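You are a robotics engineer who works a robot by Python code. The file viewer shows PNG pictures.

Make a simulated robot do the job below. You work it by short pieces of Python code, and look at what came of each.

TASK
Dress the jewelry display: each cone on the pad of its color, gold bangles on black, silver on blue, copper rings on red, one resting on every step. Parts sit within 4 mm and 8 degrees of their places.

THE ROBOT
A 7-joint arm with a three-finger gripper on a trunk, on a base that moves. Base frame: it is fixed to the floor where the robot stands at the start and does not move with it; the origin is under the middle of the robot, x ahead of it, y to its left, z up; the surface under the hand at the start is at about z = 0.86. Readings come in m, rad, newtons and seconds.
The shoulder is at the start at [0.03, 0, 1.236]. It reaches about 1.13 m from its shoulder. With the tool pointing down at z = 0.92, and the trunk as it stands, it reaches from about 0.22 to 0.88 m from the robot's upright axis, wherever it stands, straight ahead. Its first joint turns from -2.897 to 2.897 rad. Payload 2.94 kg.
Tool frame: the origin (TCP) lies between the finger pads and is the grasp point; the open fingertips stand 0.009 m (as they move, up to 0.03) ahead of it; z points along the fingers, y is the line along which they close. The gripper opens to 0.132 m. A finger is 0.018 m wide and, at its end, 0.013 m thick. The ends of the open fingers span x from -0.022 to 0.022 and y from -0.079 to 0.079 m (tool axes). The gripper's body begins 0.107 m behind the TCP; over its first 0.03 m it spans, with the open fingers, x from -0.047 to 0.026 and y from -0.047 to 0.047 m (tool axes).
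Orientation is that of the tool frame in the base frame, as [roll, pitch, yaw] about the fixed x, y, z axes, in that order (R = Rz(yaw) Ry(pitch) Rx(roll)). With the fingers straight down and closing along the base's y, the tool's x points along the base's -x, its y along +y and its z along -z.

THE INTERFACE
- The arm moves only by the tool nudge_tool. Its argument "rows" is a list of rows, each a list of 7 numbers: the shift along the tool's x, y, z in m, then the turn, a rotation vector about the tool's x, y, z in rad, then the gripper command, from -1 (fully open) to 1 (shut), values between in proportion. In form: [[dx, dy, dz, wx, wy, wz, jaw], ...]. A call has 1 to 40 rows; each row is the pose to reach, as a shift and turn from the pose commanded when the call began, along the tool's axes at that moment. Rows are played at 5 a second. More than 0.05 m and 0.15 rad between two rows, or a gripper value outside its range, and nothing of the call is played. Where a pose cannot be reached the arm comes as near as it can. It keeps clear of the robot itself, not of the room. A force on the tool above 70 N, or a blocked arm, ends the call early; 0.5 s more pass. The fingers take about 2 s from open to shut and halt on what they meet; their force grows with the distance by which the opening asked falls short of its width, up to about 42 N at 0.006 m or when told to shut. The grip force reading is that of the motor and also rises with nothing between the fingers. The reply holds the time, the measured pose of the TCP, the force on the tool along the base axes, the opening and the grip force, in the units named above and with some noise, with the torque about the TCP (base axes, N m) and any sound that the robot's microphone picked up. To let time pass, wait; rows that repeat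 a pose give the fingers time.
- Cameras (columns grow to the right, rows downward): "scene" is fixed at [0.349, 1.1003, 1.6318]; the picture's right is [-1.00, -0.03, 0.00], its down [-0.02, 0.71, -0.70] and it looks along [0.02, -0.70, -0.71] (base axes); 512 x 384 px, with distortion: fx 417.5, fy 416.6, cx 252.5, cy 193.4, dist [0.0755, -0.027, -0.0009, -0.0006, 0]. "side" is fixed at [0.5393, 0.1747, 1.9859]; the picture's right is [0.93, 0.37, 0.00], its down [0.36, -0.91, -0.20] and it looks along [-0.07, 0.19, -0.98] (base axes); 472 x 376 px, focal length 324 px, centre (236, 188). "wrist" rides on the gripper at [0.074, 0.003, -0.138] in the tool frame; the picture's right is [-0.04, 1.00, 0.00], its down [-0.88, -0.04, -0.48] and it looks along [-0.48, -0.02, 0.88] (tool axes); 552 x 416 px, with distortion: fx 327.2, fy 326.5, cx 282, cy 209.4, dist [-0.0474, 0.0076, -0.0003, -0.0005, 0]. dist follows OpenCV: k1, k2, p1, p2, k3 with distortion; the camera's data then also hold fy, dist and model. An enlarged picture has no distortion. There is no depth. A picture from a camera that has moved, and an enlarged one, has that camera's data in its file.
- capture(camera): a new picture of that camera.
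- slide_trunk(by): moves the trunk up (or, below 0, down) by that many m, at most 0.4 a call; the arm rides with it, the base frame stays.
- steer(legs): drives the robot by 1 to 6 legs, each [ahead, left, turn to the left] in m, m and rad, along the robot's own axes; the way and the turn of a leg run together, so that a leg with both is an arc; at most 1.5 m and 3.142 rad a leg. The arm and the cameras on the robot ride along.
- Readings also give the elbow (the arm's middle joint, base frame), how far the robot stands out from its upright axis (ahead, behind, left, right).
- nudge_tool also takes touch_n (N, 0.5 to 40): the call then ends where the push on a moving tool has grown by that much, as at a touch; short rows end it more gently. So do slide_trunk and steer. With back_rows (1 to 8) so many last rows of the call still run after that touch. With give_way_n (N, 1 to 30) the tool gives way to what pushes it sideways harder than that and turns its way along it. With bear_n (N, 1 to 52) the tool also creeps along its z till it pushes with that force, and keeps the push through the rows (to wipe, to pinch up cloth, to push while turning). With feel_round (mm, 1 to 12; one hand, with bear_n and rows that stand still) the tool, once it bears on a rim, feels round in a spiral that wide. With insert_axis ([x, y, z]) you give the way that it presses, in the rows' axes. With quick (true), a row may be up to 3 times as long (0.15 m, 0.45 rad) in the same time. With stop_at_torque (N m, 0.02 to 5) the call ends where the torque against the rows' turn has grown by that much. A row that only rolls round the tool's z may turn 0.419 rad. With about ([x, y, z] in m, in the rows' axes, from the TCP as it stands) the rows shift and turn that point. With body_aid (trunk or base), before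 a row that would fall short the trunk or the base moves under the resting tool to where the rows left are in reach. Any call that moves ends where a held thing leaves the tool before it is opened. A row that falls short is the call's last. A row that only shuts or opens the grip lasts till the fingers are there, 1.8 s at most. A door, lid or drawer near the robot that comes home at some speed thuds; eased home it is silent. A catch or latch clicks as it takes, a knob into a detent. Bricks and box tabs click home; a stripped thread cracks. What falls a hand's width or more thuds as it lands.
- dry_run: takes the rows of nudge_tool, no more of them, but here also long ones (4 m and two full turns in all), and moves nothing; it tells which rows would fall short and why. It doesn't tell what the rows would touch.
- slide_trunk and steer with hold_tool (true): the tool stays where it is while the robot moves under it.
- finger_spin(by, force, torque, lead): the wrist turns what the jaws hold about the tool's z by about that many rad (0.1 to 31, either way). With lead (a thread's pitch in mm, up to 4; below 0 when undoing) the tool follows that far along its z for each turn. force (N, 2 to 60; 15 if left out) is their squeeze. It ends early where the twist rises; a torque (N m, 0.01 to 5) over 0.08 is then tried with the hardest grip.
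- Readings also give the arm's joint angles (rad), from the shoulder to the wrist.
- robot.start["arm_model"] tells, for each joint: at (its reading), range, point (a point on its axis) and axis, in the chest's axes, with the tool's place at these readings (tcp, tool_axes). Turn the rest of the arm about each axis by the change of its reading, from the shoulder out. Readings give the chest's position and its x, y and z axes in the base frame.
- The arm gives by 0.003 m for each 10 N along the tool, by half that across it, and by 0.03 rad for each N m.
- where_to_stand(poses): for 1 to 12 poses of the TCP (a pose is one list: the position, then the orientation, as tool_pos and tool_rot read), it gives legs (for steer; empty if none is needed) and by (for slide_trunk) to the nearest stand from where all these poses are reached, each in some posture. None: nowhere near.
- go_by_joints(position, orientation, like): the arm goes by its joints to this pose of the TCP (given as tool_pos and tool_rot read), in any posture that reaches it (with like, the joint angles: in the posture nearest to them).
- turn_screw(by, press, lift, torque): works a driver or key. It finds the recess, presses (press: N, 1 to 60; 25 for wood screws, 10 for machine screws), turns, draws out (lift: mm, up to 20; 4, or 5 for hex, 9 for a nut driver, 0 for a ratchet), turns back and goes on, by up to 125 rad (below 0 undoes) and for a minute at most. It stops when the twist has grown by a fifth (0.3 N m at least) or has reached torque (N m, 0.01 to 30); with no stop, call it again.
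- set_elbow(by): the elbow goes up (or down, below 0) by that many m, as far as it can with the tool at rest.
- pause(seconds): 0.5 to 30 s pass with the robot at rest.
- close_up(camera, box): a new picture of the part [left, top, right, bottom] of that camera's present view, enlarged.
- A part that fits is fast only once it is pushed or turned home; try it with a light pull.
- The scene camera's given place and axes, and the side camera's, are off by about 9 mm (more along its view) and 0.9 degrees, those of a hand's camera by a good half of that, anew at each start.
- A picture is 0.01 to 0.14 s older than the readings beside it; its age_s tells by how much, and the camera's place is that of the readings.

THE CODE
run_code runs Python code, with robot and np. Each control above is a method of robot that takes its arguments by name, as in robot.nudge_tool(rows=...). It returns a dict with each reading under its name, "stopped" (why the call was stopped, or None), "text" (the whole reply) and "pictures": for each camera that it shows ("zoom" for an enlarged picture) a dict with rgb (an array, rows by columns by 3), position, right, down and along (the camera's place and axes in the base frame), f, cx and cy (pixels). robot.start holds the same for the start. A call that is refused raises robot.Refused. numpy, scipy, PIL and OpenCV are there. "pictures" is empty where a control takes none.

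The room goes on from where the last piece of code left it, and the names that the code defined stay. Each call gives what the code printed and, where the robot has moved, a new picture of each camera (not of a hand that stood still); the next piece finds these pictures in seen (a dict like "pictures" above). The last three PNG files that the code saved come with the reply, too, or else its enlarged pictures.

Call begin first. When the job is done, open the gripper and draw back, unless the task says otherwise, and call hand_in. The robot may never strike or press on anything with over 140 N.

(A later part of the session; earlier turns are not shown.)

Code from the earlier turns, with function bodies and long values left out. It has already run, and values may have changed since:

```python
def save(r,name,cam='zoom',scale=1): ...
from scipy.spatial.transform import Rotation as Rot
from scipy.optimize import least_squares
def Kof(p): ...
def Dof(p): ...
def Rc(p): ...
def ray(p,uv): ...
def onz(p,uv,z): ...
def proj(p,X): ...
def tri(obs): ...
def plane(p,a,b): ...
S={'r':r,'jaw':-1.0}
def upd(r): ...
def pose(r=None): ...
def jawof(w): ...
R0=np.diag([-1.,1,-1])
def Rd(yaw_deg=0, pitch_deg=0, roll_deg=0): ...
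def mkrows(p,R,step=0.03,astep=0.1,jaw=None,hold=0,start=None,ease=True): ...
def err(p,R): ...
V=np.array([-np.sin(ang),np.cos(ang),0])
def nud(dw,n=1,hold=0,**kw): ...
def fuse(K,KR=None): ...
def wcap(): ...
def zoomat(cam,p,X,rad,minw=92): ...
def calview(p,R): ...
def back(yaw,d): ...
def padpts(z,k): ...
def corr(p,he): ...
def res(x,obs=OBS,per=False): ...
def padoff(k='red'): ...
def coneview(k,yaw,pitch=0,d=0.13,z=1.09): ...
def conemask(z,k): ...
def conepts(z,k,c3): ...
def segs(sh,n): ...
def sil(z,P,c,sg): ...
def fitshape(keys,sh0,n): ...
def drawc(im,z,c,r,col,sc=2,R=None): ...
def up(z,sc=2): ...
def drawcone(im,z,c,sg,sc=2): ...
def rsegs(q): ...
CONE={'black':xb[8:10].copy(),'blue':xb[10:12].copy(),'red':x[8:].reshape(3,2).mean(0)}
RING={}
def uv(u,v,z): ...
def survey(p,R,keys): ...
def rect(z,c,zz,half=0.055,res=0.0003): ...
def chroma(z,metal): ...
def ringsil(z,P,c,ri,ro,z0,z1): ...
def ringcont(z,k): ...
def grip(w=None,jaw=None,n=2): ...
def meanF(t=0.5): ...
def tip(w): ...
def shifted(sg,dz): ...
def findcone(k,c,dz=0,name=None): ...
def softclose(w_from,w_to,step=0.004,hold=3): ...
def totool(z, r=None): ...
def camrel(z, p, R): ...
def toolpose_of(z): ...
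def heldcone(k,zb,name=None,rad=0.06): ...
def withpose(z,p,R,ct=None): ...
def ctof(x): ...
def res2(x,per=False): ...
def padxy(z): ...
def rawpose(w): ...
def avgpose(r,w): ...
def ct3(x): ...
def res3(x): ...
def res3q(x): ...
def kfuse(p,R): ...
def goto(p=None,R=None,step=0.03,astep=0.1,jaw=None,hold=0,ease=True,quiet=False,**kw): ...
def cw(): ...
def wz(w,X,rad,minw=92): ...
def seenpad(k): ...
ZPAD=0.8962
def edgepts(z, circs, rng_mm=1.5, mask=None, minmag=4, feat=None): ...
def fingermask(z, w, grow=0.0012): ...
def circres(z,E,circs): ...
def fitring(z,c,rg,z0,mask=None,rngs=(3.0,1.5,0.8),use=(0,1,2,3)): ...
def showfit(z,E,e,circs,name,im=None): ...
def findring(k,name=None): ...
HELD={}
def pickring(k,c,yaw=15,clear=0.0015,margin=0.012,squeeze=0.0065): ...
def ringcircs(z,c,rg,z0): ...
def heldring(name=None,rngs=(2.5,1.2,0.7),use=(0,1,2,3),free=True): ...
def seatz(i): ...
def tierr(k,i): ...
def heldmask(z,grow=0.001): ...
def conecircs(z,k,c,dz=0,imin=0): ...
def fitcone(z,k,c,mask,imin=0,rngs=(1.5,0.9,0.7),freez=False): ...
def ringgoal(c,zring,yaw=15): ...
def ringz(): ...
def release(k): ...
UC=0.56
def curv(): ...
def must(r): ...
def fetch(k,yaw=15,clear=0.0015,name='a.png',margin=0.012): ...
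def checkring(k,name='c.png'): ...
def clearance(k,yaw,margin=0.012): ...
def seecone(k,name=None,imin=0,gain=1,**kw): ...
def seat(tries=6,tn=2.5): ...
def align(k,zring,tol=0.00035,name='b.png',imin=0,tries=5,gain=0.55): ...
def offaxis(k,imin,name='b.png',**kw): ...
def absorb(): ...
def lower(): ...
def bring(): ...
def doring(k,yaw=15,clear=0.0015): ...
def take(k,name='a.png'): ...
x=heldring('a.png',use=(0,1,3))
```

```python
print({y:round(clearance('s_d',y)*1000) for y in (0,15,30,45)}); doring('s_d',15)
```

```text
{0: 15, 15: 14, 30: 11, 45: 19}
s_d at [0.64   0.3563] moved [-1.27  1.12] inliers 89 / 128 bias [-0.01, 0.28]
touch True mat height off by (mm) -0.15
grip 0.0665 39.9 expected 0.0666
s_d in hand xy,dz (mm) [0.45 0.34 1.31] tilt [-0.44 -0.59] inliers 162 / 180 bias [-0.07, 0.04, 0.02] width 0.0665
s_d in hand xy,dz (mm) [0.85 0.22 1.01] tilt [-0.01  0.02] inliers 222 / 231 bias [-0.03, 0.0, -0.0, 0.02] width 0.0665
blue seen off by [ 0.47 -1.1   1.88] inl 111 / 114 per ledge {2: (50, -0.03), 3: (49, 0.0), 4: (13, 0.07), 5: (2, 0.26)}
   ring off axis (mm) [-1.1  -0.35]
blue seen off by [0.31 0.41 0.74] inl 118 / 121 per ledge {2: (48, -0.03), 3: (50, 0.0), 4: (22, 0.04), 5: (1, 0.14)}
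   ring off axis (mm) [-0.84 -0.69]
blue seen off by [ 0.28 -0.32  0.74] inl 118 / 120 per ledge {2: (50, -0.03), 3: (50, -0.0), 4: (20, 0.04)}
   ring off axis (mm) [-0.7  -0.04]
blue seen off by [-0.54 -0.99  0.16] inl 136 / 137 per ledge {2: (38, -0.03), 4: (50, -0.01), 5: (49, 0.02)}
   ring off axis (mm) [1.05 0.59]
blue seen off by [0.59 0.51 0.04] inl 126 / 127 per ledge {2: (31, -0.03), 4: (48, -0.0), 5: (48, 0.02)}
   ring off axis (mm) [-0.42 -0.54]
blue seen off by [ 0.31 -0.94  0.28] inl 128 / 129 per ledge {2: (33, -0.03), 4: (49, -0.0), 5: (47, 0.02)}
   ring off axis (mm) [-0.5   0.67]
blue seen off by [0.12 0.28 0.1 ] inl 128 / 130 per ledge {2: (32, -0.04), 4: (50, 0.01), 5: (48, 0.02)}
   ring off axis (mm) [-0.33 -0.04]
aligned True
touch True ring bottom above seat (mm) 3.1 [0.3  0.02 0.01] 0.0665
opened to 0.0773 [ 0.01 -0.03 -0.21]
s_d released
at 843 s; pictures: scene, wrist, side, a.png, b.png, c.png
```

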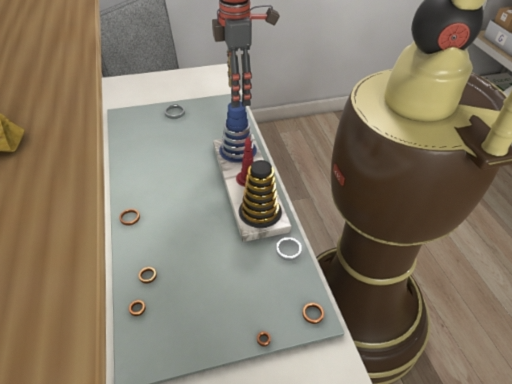

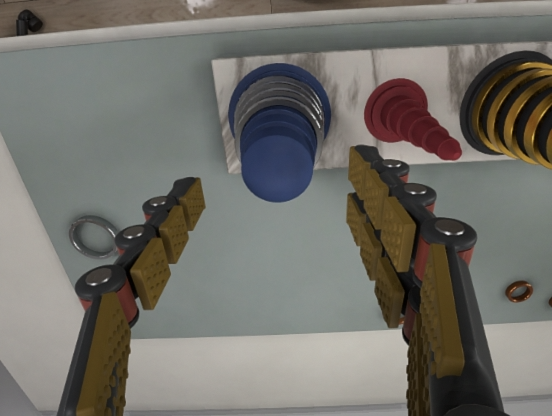

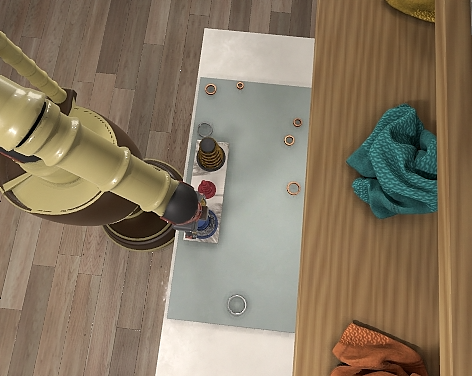

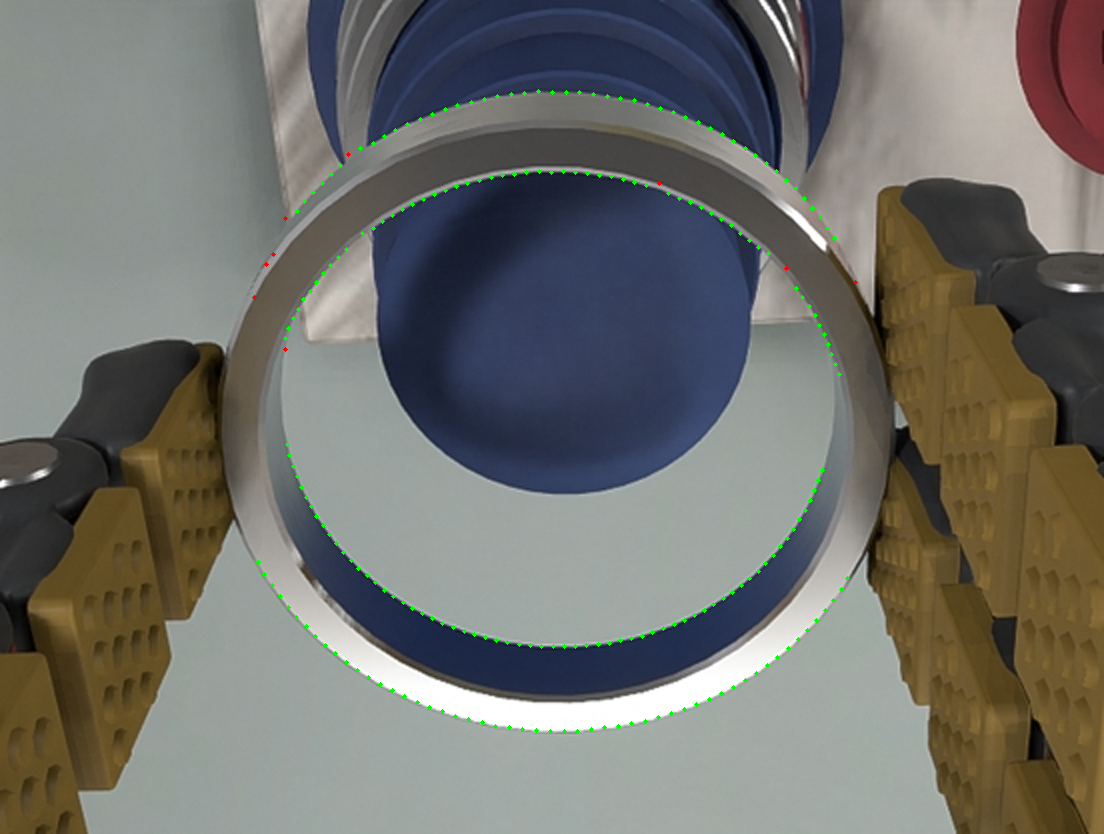

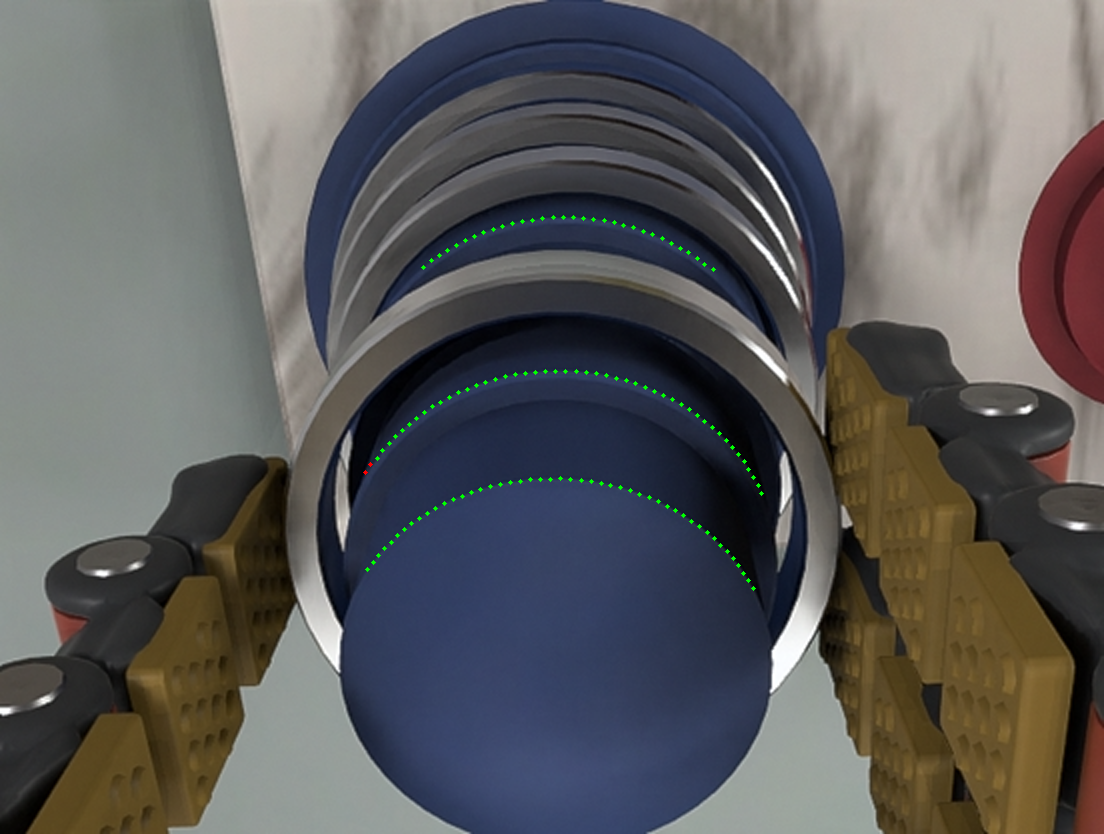

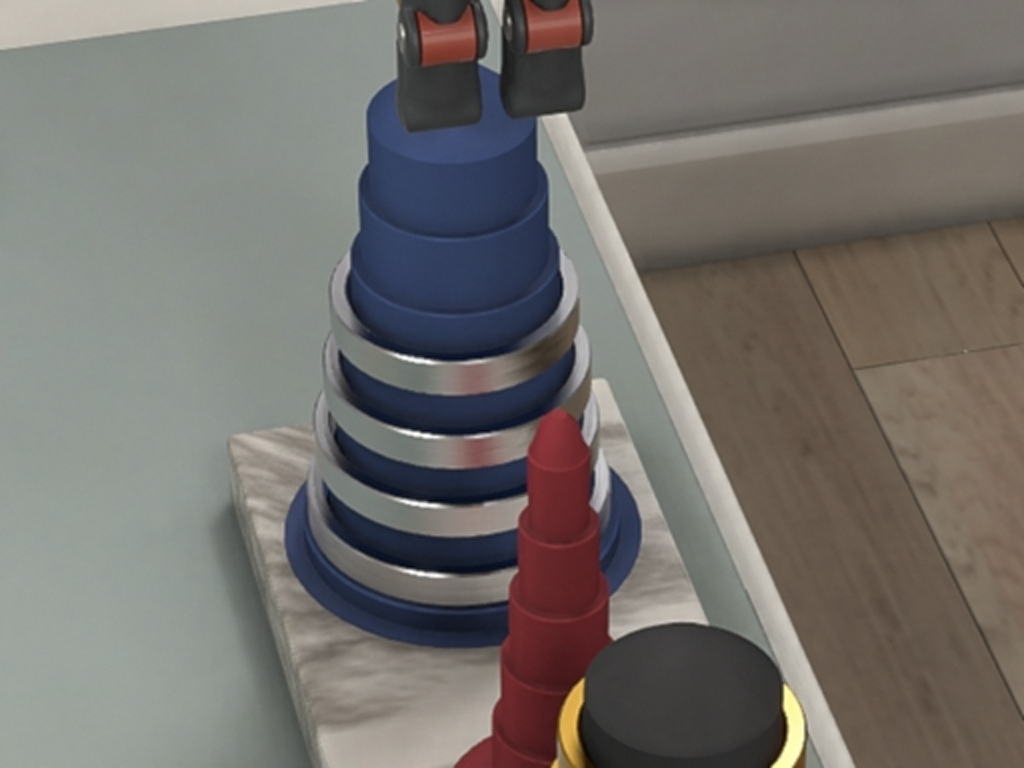

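```python
doring('s_a',15)
```

```text
s_a at [0.5957 0.0168] moved [-0.2   0.86] inliers 57 / 123 bias [0.51, 0.16]
touch True mat height off by (mm) -0.55
grip 0.0603 39.5 expected 0.0606
s_a in hand xy,dz (mm) [-0.88 -0.11  3.15] tilt [-0.13  0.16] inliers 152 / 168 bias [-0.01, 0.03, -0.02] width 0.0603
s_a in hand xy,dz (mm) [ 0.05 -0.18  1.72] tilt [-0.17  0.08] inliers 232 / 236 bias [-0.04, -0.01, 0.0, 0.03] width 0.0603
blue seen off by [ 0.35 -1.18  0.  ] inl 93 / 97 per ledge {3: (50, 0.02), 4: (47, -0.0)}
   ring off axis (mm) [1.1  2.71]
blue seen off by [0.27 0.08 0.  ] inl 94 / 95 per ledge {3: (49, 0.0), 4: (46, -0.0)}
   ring off axis (mm) [-0.07  0.25]
blue seen off by [-0.49 -0.42  0.  ] inl 88 / 89 per ledge {3: (40, -0.05), 5: (49, 0.04)}
   ring off axis (mm) [0.95 0.05]
blue seen off by [-0.34  0.01  0.  ] inl 89 / 90 per ledge {3: (41, -0.02), 5: (49, 0.01)}
   ring off axis (mm) [ 0.79 -0.01]
blue seen off by [0.22 0.67 0.  ] inl 81 / 83 per ledge {3: (34, -0.06), 5: (49, 0.04)}
   ring off axis (mm) [ 0.12 -0.71]
blue seen off by [-0.14 -0.18  0.  ] inl 84 / 86 per ledge {3: (37, -0.04), 5: (49, 0.03)}
   ring off axis (mm) [ 0.2  -0.17]
aligned True
touch True ring bottom above seat (mm) 2.8 [0.01 0.07 0.21] 0.0603
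opened to 0.0707 [ 0.24 -0.17 -0.02]
s_a released
at 888 s; pictures: scene, wrist, side, a.png, b.png, c.png
```

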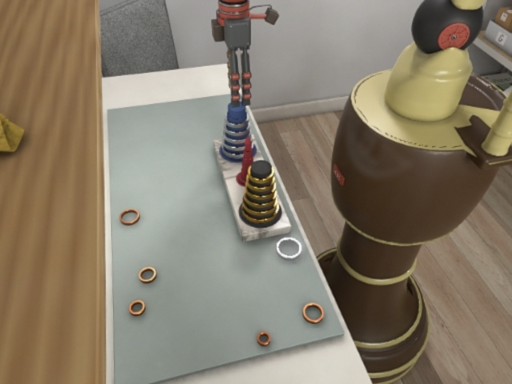

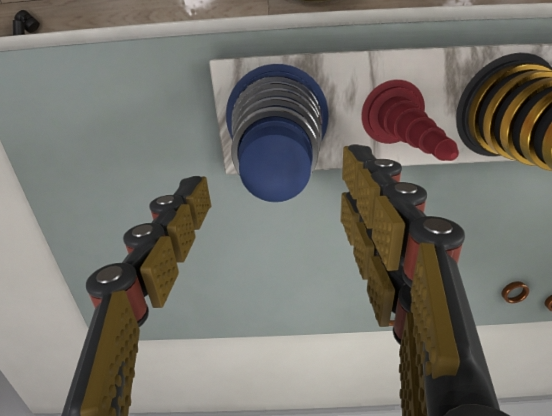

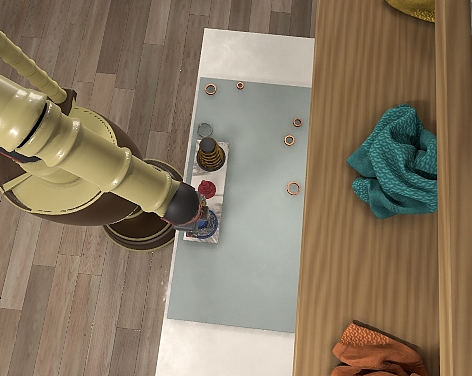

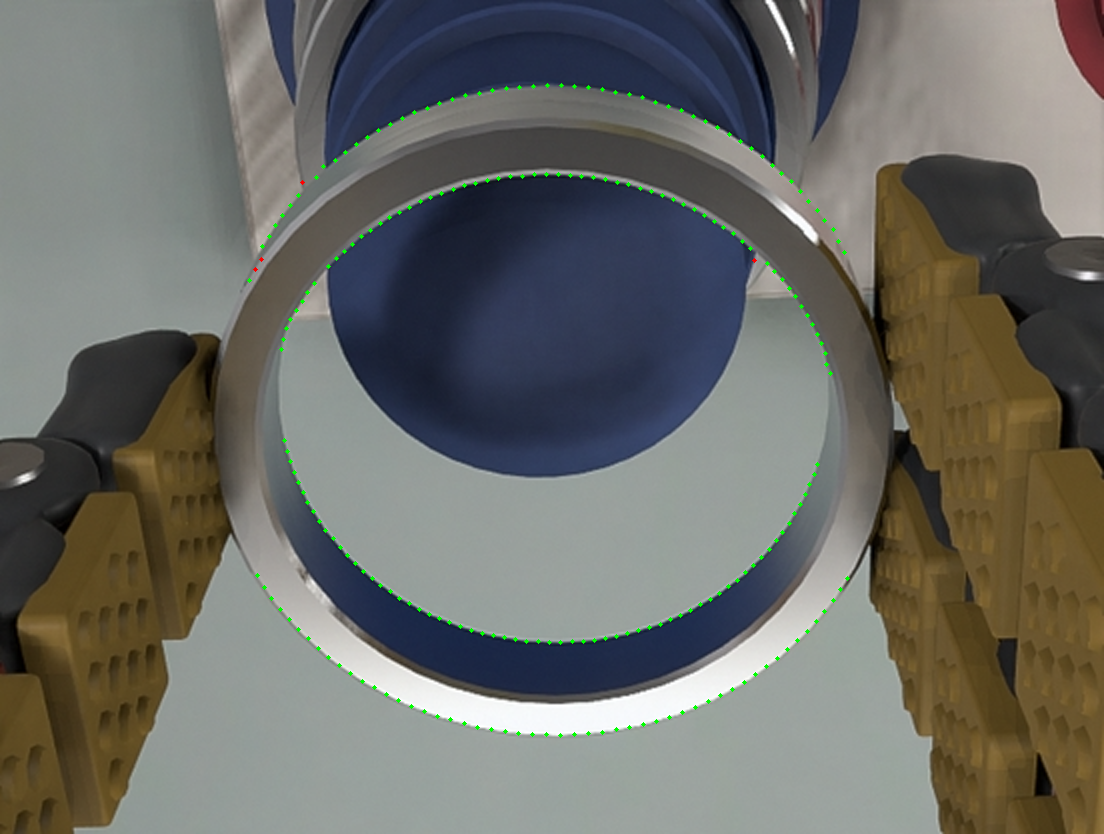

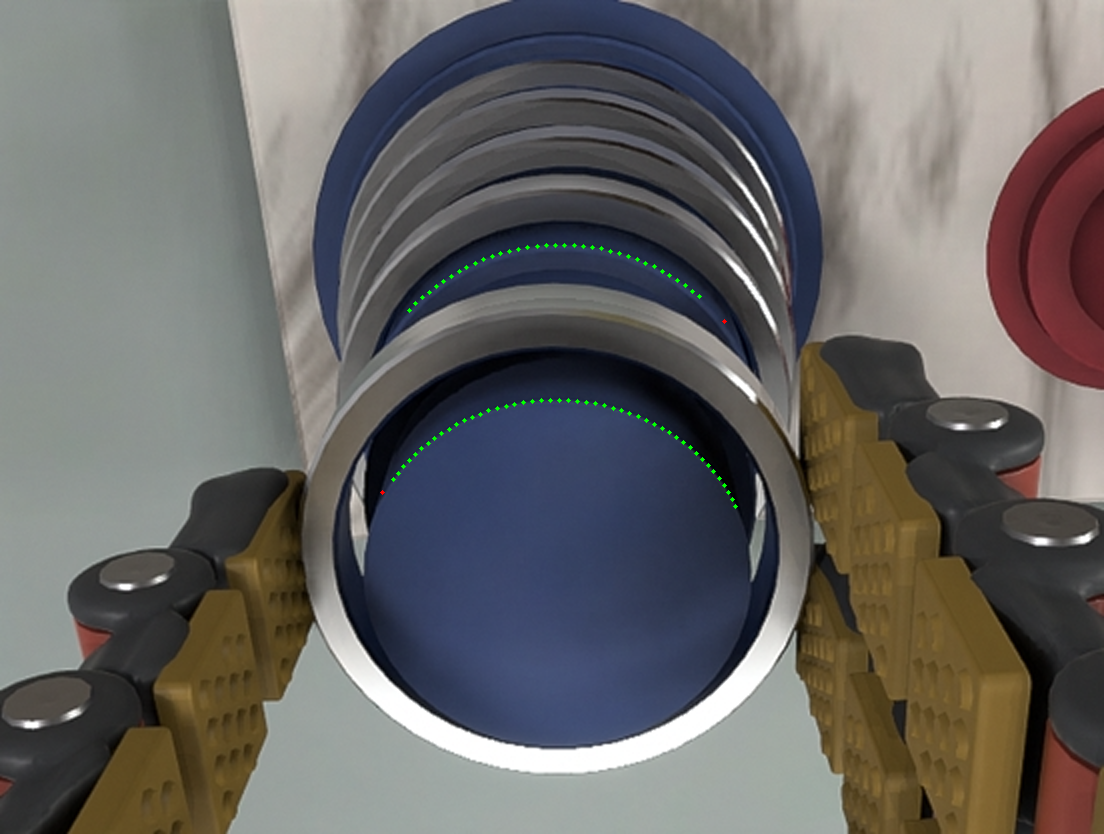

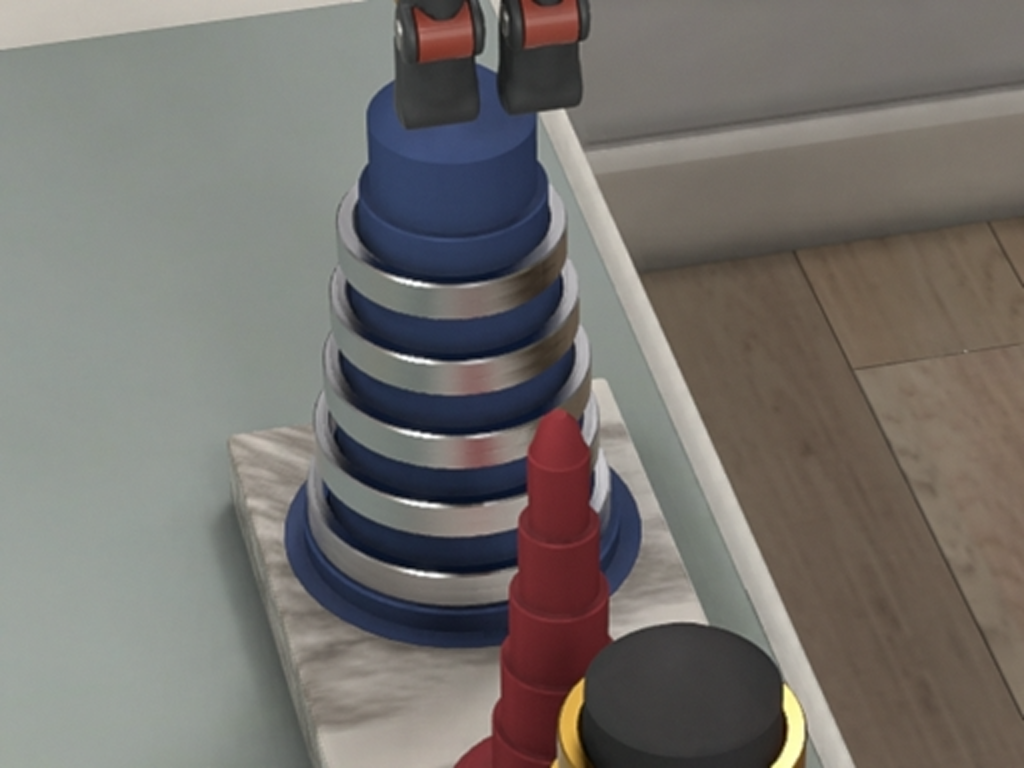

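```python
fetch('s_e',-75)
```

```text
s_e at [0.2705 0.5334] moved [ 0.06 -0.87] inliers 72 / 119 bias [0.45, 0.12]
at 900 s; pictures: scene, wrist, side, a.png
```

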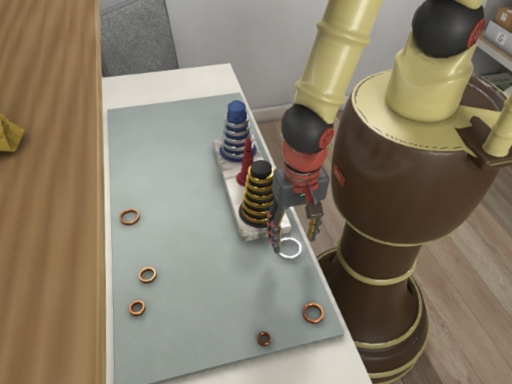

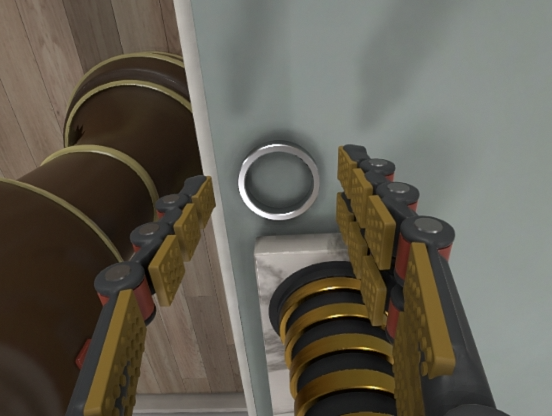

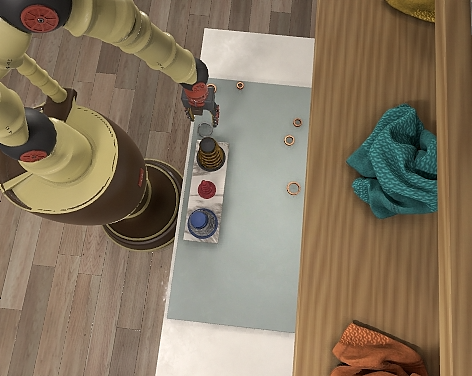

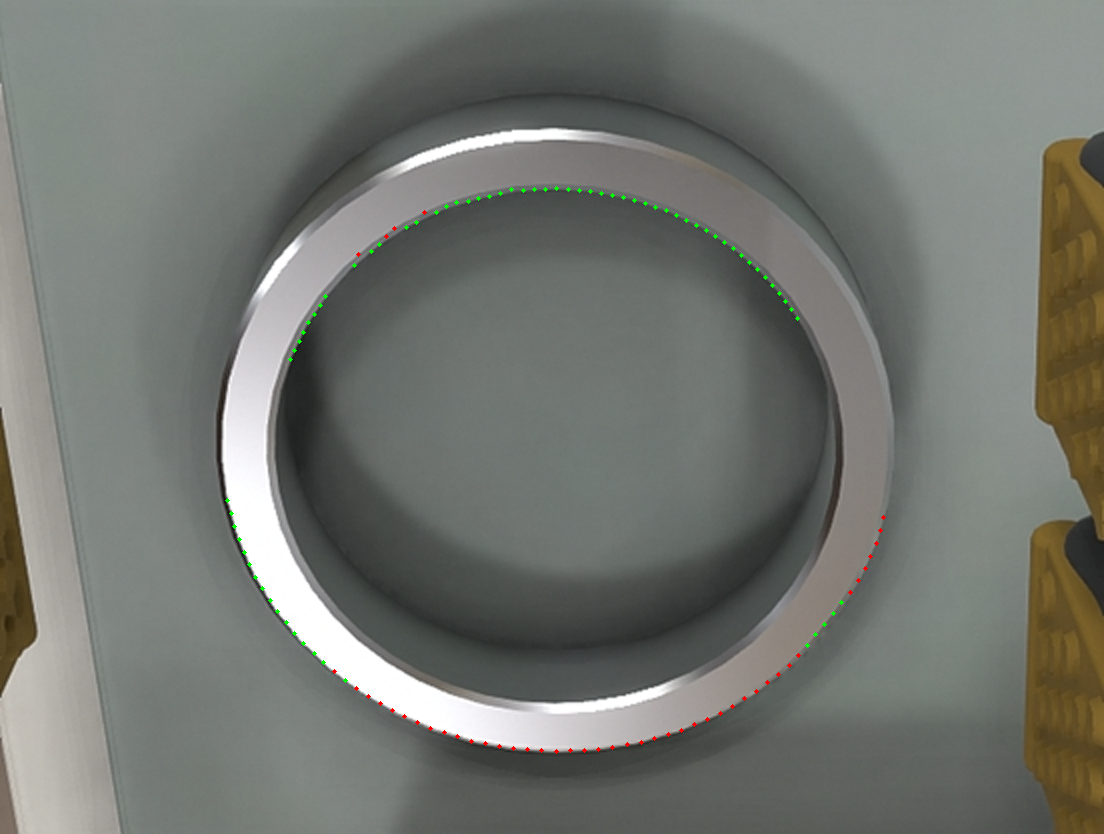

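```python
x=take('s_e')
if np.abs(x[:2]).max()<0.003 and np.degrees(np.abs(x[3:]).max())<2.5:
    print('aligned',bring())
    if seat(): release('blue'); checkring('s_e')
```

```text
touch True mat height off by (mm) -0.91
grip 0.0541 39.9 expected 0.0546
s_e in hand xy,dz (mm) [-1.58 -0.21  1.78] tilt [ 0.49 -0.17] inliers 150 / 175 bias [-0.01, 0.04, 0.01] width 0.0541
s_e in hand xy,dz (mm) [-0.95 -0.19  0.85] tilt [-0.09 -0.03] inliers 235 / 238 bias [-0.07, -0.01, 0.01, 0.05] width 0.0541
blue seen off by [ 0.53 -0.78  0.  ] inl 42 / 46 per ledge {4: (46, -0.0)}
   ring off axis (mm) [-0.24  0.13]
blue seen off by [-1.45  0.14  0.  ] inl 42 / 44 per ledge {4: (44, -0.0)}
   ring off axis (mm) [ 1.86 -0.45]
blue seen off by [0.17 0.04 0.  ] inl 39 / 39 per ledge {4: (39, -0.0)}
   ring off axis (mm) [ 0.06 -0.16]
aligned True
touch True ring bottom above seat (mm) 4.5 [-0.09 -0.02  0.31] 0.0541
blue seen off by [ 1.59 -0.03  0.  ] inl 44 / 44 per ledge {5: (44, -0.0)}
   off axis at the stop [-1.8  -0.32]
touch True ring bottom above seat (mm) 3.8 [-0.22 -1.31  1.3 ] 0.0541
opened to 0.0659 [ 0.14  0.01 -0.51]
at 940 s; pictures: scene, wrist, side, a.png, b.png, c.png
```

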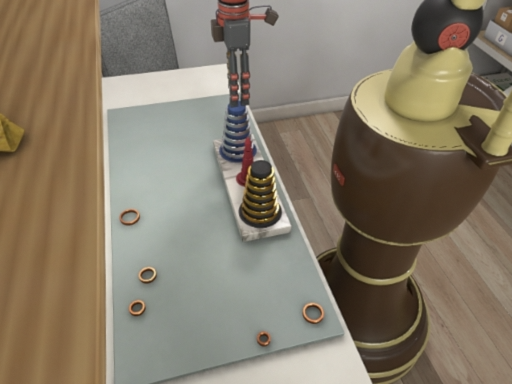

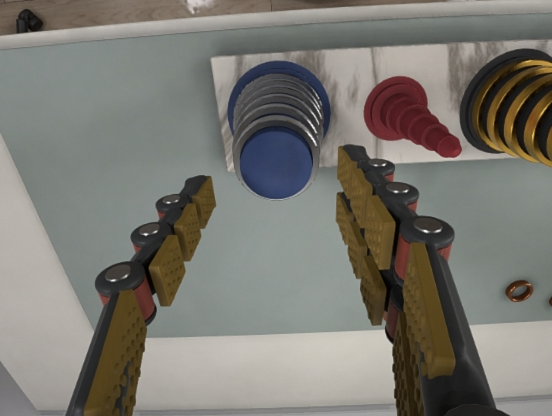

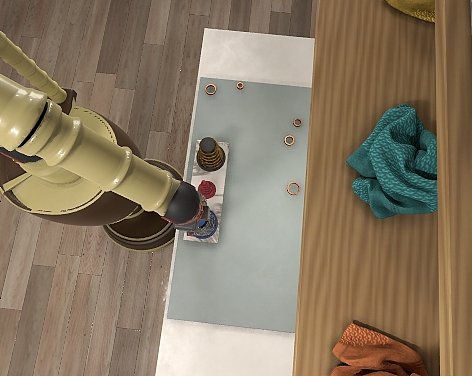

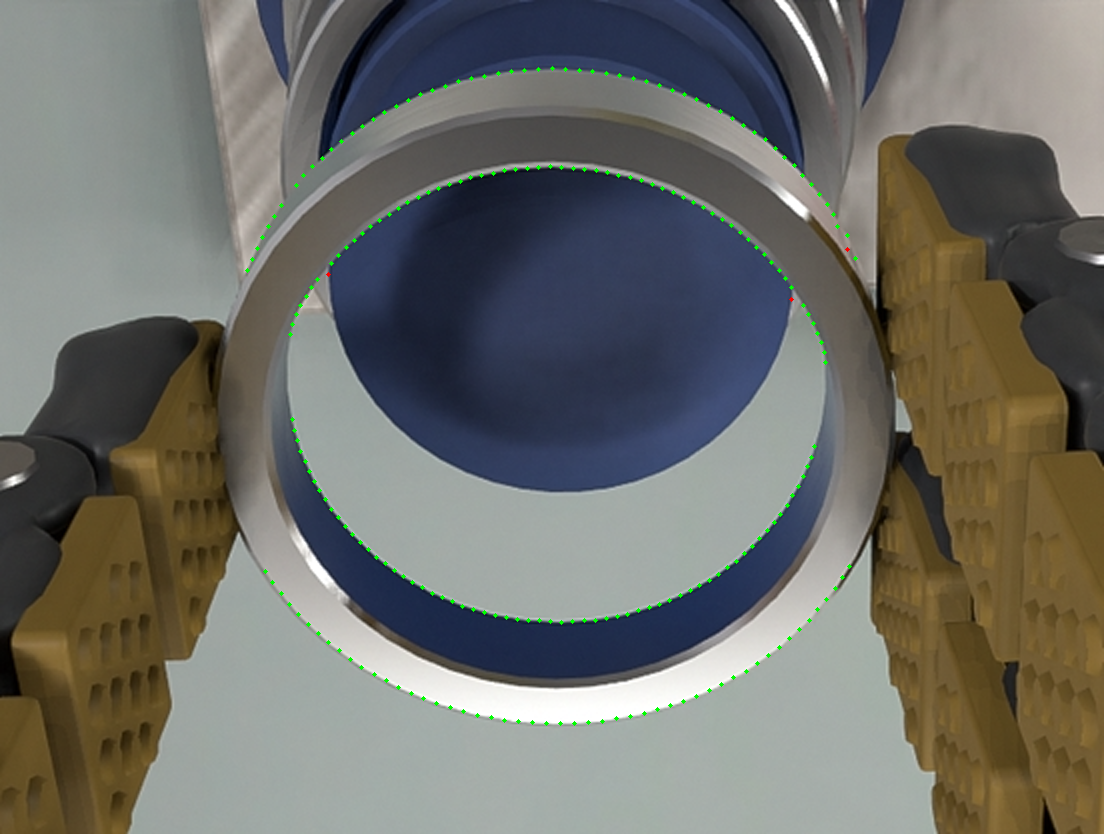

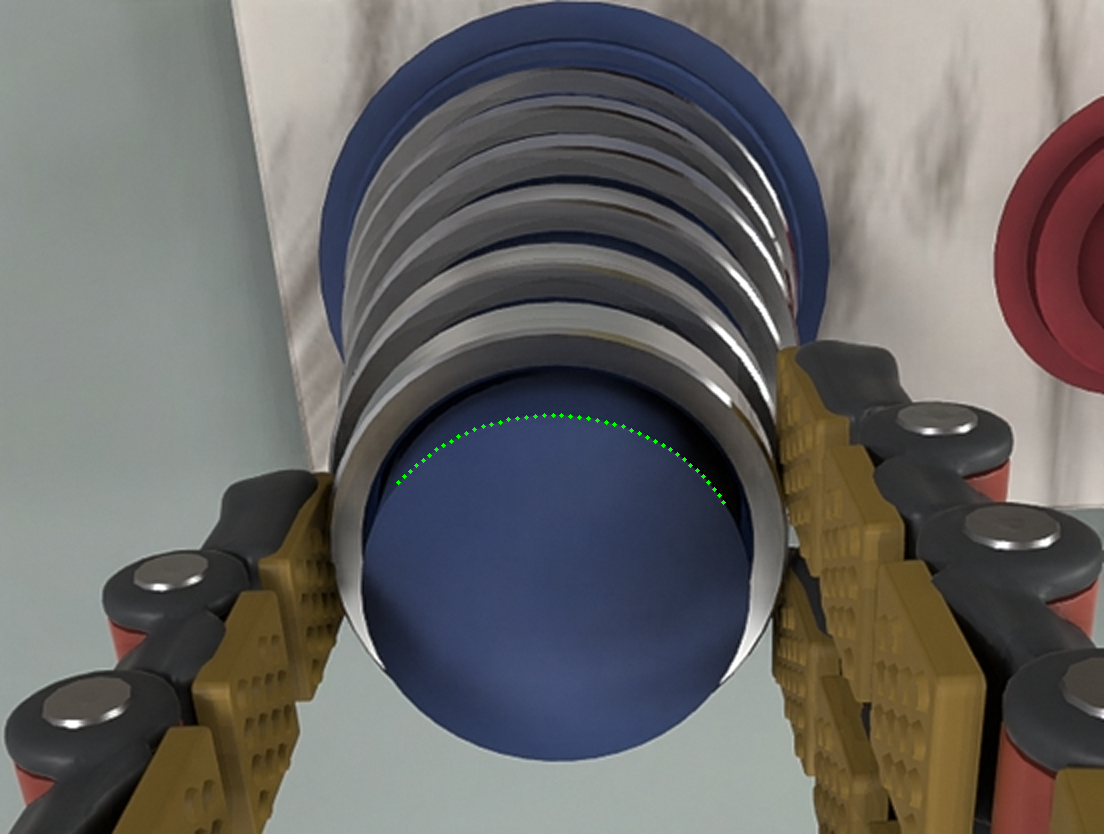

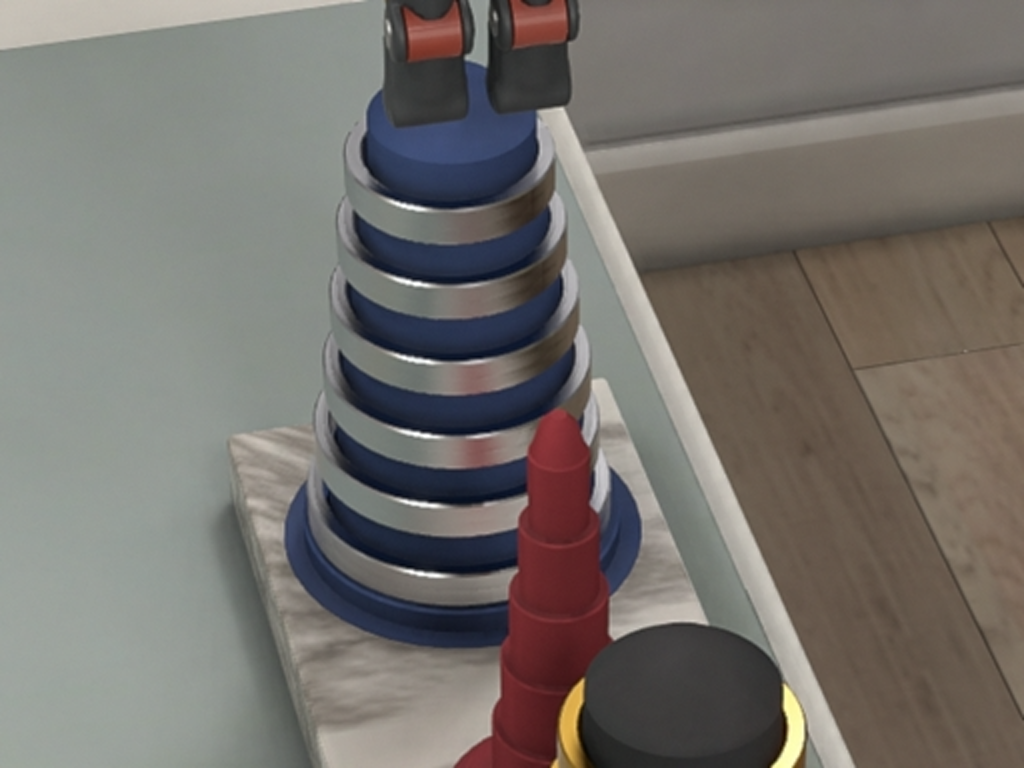

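```python
S['Pz']=1e-6
def kfuse(p,R):
    K=S['Pp']/(S['Pp']+0.0006**2); S['Pp']*=1-K
    Kz=max(K,0.2); S['cp']=S['cp']+np.array([K,K,Kz])*(p-S['cp'])
    K=S['Pr']/(S['Pr']+0.0011**2); S['Pr']*=1-K
    S['cR']=Rot.from_rotvec(K*Rot.from_matrix(R@S['cR'].T).as_rotvec()).as_matrix()@S['cR']
fetch('c_a',15); x=take('c_a')
assert np.abs(x[:2]).max()<0.003 and np.degrees(np.abs(x[3:]).max())<3
vc=np.r_[CONE['red'],0]@V
must(goto(uv(UC,curv(),0.98),S['cR'],step=0.025))
must(goto(uv(UC-0.01,vc,1.095),Rd(15),step=0.03))
must(goto(ringgoal(CONE['red'],1.06),Rd(15),step=0.02))
must(goto(ringgoal(CONE['red'],ZPAD+0.138),Rd(15),step=0.012))
x=seecone('red','b.png',0,freez=True)
```

```text
c_a at [0.6383 0.4461] moved [1.75 0.18] inliers 238 / 250 bias [0.07, -0.13, 0.03, -0.15]
touch True mat height off by (mm) -1.5
grip 0.0434 31.6 expected 0.0444
c_a in hand xy,dz (mm) [-0.15  0.07 -0.37] tilt [-0.11  0.01] inliers 230 / 233 bias [0.23, 0.03, -0.02, -0.06] width 0.0434
red seen off by [0.18 0.38 3.25] inl 168 / 169 per ledge {0: (49, -0.03), 1: (50, -0.01), 2: (50, 0.06), 4: (20, -0.12)}
at 965 s; pictures: scene, wrist, side, a.png, b.png
```

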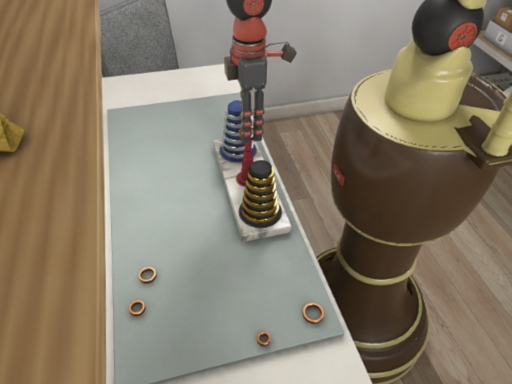

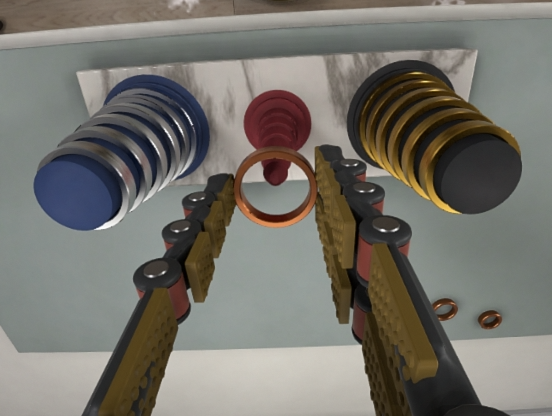

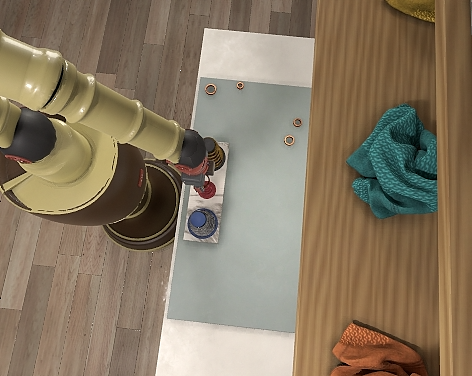

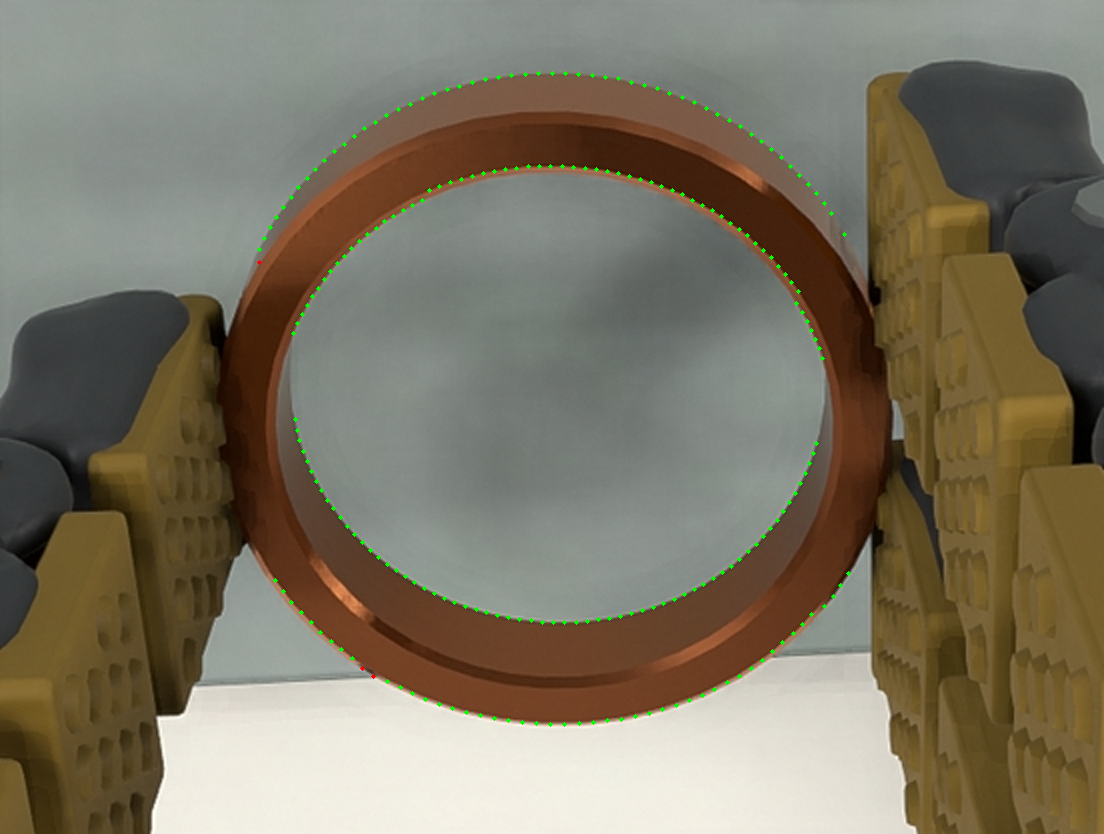

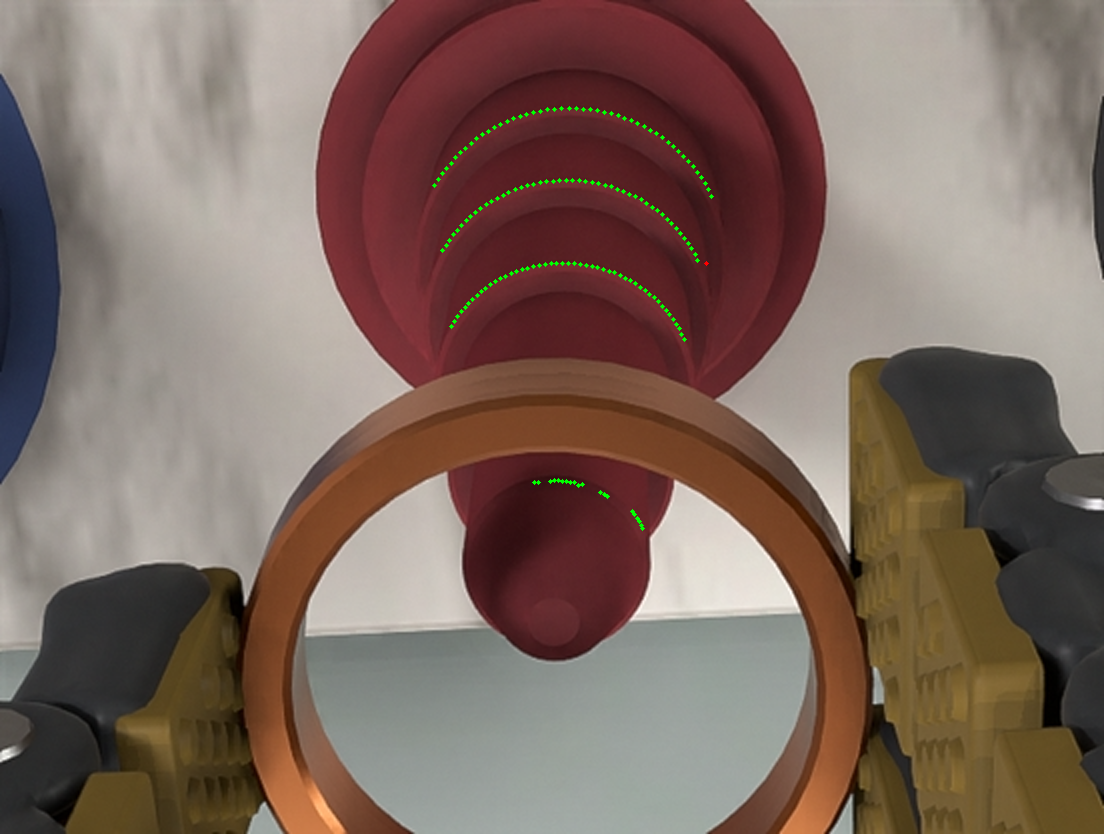

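```python
absorb(); xs=[]
for zr in (seatz(5),seatz(4)+0.004,seatz(3)+0.004,seatz(2)+0.006):
    must(goto(ringgoal(CONE['red'],zr),Rd(15),step=0.005,touch_n=2.5)); xs.append(seecone('red','b.png',0,freez=True)); print(S['cp'][2],pose()[0][2])
print(np.array(xs))
```

```text
red seen off by [0.2  0.69 0.52] inl 182 / 182 per ledge {0: (50, 0.01), 1: (50, -0.01), 2: (31, -0.02), 3: (1, 0.04), 4: (50, 0.02)}
1.0445074917334742 1.0448
red seen off by [0.31 0.63 1.04] inl 188 / 192 per ledge {0: (50, 0.02), 1: (50, -0.02), 3: (42, -0.03), 4: (50, 0.01)}
1.0262156424087676 1.0263
red seen off by [0.07 0.86 0.59] inl 141 / 146 per ledge {0: (50, 0.01), 2: (17, -0.05), 3: (50, -0.01), 4: (29, 0.01)}
1.0045533984126163 1.005
red seen off by [1.01 0.97 0.5 ] inl 159 / 159 per ledge {0: (23, 0.01), 2: (50, -0.0), 3: (36, -0.01), 4: (50, 0.01)}
0.9841948386670819 0.9843
[[0.3647 0.3298 0.0005]
 [0.3648 0.3297 0.001 ]
 [0.3646 0.33   0.0006]
 [0.3655 0.3301 0.0005]]
at 974 s; pictures: scene, wrist, side, b.png
```

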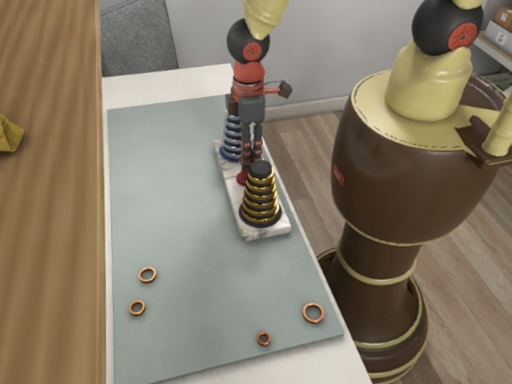

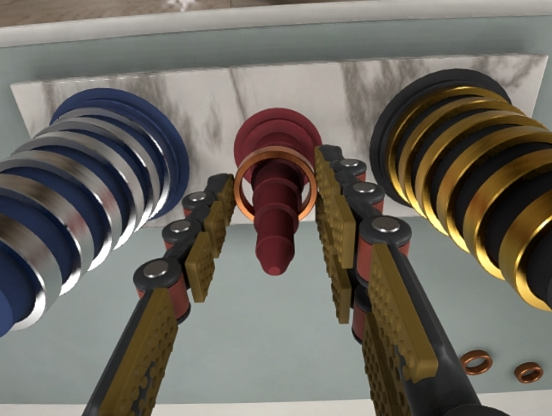

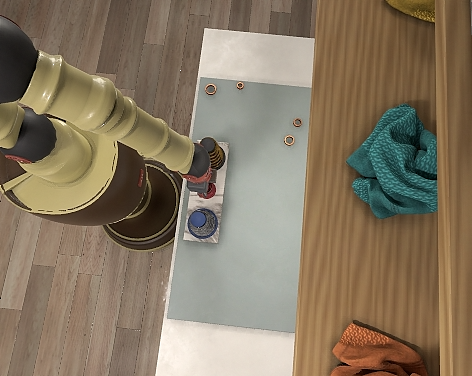

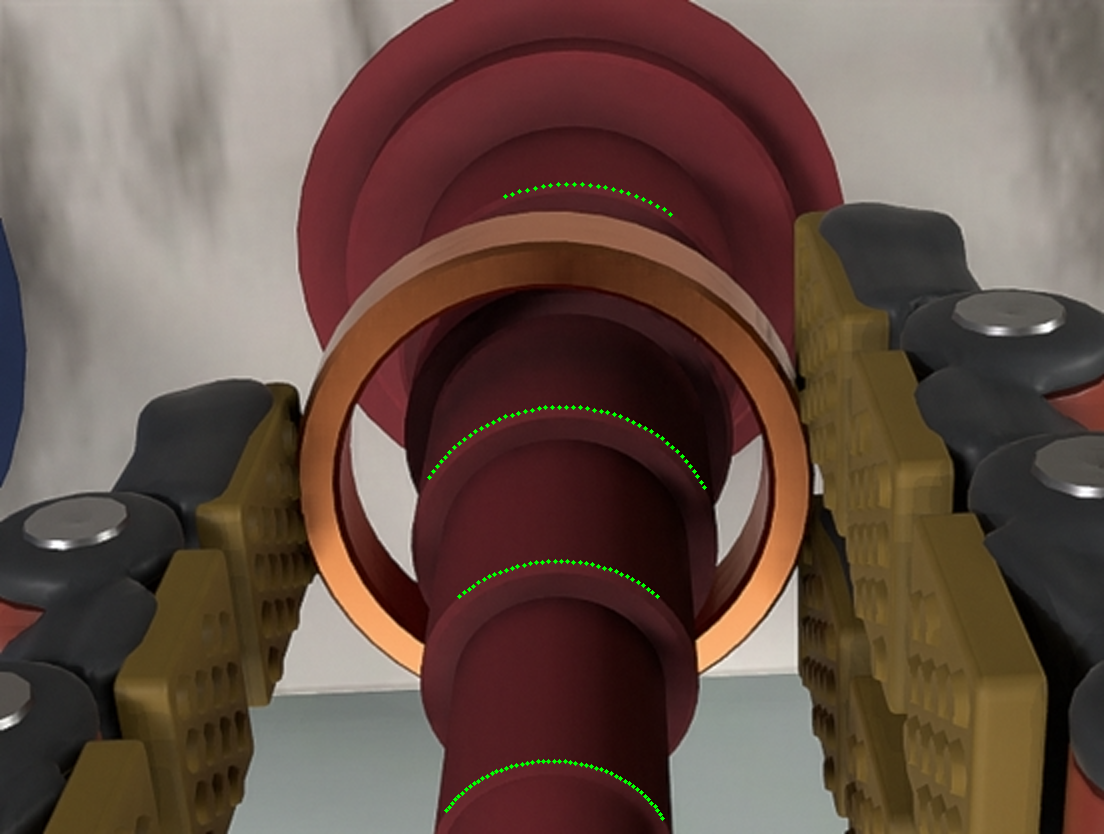

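```python
CONE['red']=np.mean(xs,0)[:2]
def heldring(name=None,rngs=(2.5,1.2,0.7),use=(0,1,2,3),z=None):
    k=HELD['k']; rg=RING[k]
    if z is None:
        upd(robot.pause(seconds=0.5)); w=cw()
        z=wz(w,S['cp']+S['cR']@[0,0,HELD['zb']-0.004],rg['ro']*1.25); HELD['pic']=z
    zl=camrel(totool(z),np.zeros(3),R0); mask=fingermask(z,HELD['w'],0.0008)
    fr=lambda x:camrel(zl,np.array([x[0],x[1],x[2]-HELD['zb']]),Rot.from_rotvec([x[3],x[4],0]).as_matrix())
    x=np.r_[HELD['xy'],0,0,0]; O=np.zeros(2); sg=np.array([0.001,0.01,0.015])
    for rng in rngs:
        E=edgepts(fr(x),ringcircs(fr(x),O,rg,0),rng,mask,minmag=2); E=E[np.isin(E[:,0],use)]
        f=lambda q:np.r_[circres(fr(q),E,ringcircs(fr(q),O,rg,0)),q[2:]/sg*0.3]
        x=least_squares(f,x,loss='cauchy',f_scale=rng/4,x_scale=[0.001]*3+[0.01]*2).x
    e=f(x)[:-3]; HELD['xy']=x[:2]; HELD['fit']=x
    print(k,'in hand xy,dz (mm)',np.round(x[:3]*1000,2),'tilt',np.round(np.degrees(x[3:]),2),'inliers',(np.abs(e)<0.3).sum(),'/',len(e),'bias',[round(float(np.median(e[E[:,0]==i])),2) for i in range(4) if (E[:,0]==i).any()],'width',S['r']['grip_width'])
    showfit(z,E,e,None,name); return x
heldring('a.png',rngs=(0.8,0.5),use=(0,2,3),z=HELD['pic']); absorb()
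print(lower())
if seat(): release('red'); checkring('c_a')
```

```text
c_a in hand xy,dz (mm) [-0.21  0.05  0.15] tilt [0.29 0.46] inliers 169 / 172 bias [0.23, 0.0, -0.04] width 0.0434
red seen off by [0.67 0.21 0.47] inl 157 / 158 per ledge {0: (23, 0.0), 1: (1, -0.38), 2: (50, 0.01), 3: (34, -0.02), 4: (50, 0.01)}
   ring off axis (mm) [-1.18 -1.23]
red seen off by [-0.11 -0.43  0.06] inl 169 / 169 per ledge {0: (38, 0.0), 2: (49, 0.0), 3: (44, -0.01), 4: (38, 0.03)}
   ring off axis (mm) [-0.03  0.28]
red seen off by [ 0.3  -0.07 -0.45] inl 121 / 121 per ledge {1: (49, -0.0), 2: (38, -0.02), 3: (34, 0.03)}
   ring off axis (mm) [-0.49  0.22]
red seen off by [ 0.29 -0.06  0.09] inl 121 / 121 per ledge {1: (49, 0.0), 2: (38, -0.02), 3: (34, 0.02)}
   ring off axis (mm) [-0.54  0.2 ]
red seen off by [-0.82  0.3  -0.24] inl 118 / 118 per ledge {1: (49, 0.0), 2: (39, -0.01), 3: (30, 0.03)}
   ring off axis (mm) [ 0.69 -0.27]
red seen off by [-0.13  0.11  0.14] inl 119 / 119 per ledge {1: (50, 0.0), 2: (40, -0.01), 3: (29, 0.02)}
   ring off axis (mm) [ 0.5  -0.27]
red seen off by [-0.06  0.13 -0.23] inl 120 / 120 per ledge {1: (49, -0.0), 2: (38, -0.02), 3: (33, 0.03)}
   ring off axis (mm) [ 0.33 -0.29]
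True
touch True ring bottom above seat (mm) 2.0 [-0.72 -0.24  1.29] 0.0434
opened to 0.0553 [0.03 0.25 0.25]
at 997 s; pictures: scene, wrist, side, a.png, b.png, c.png
```

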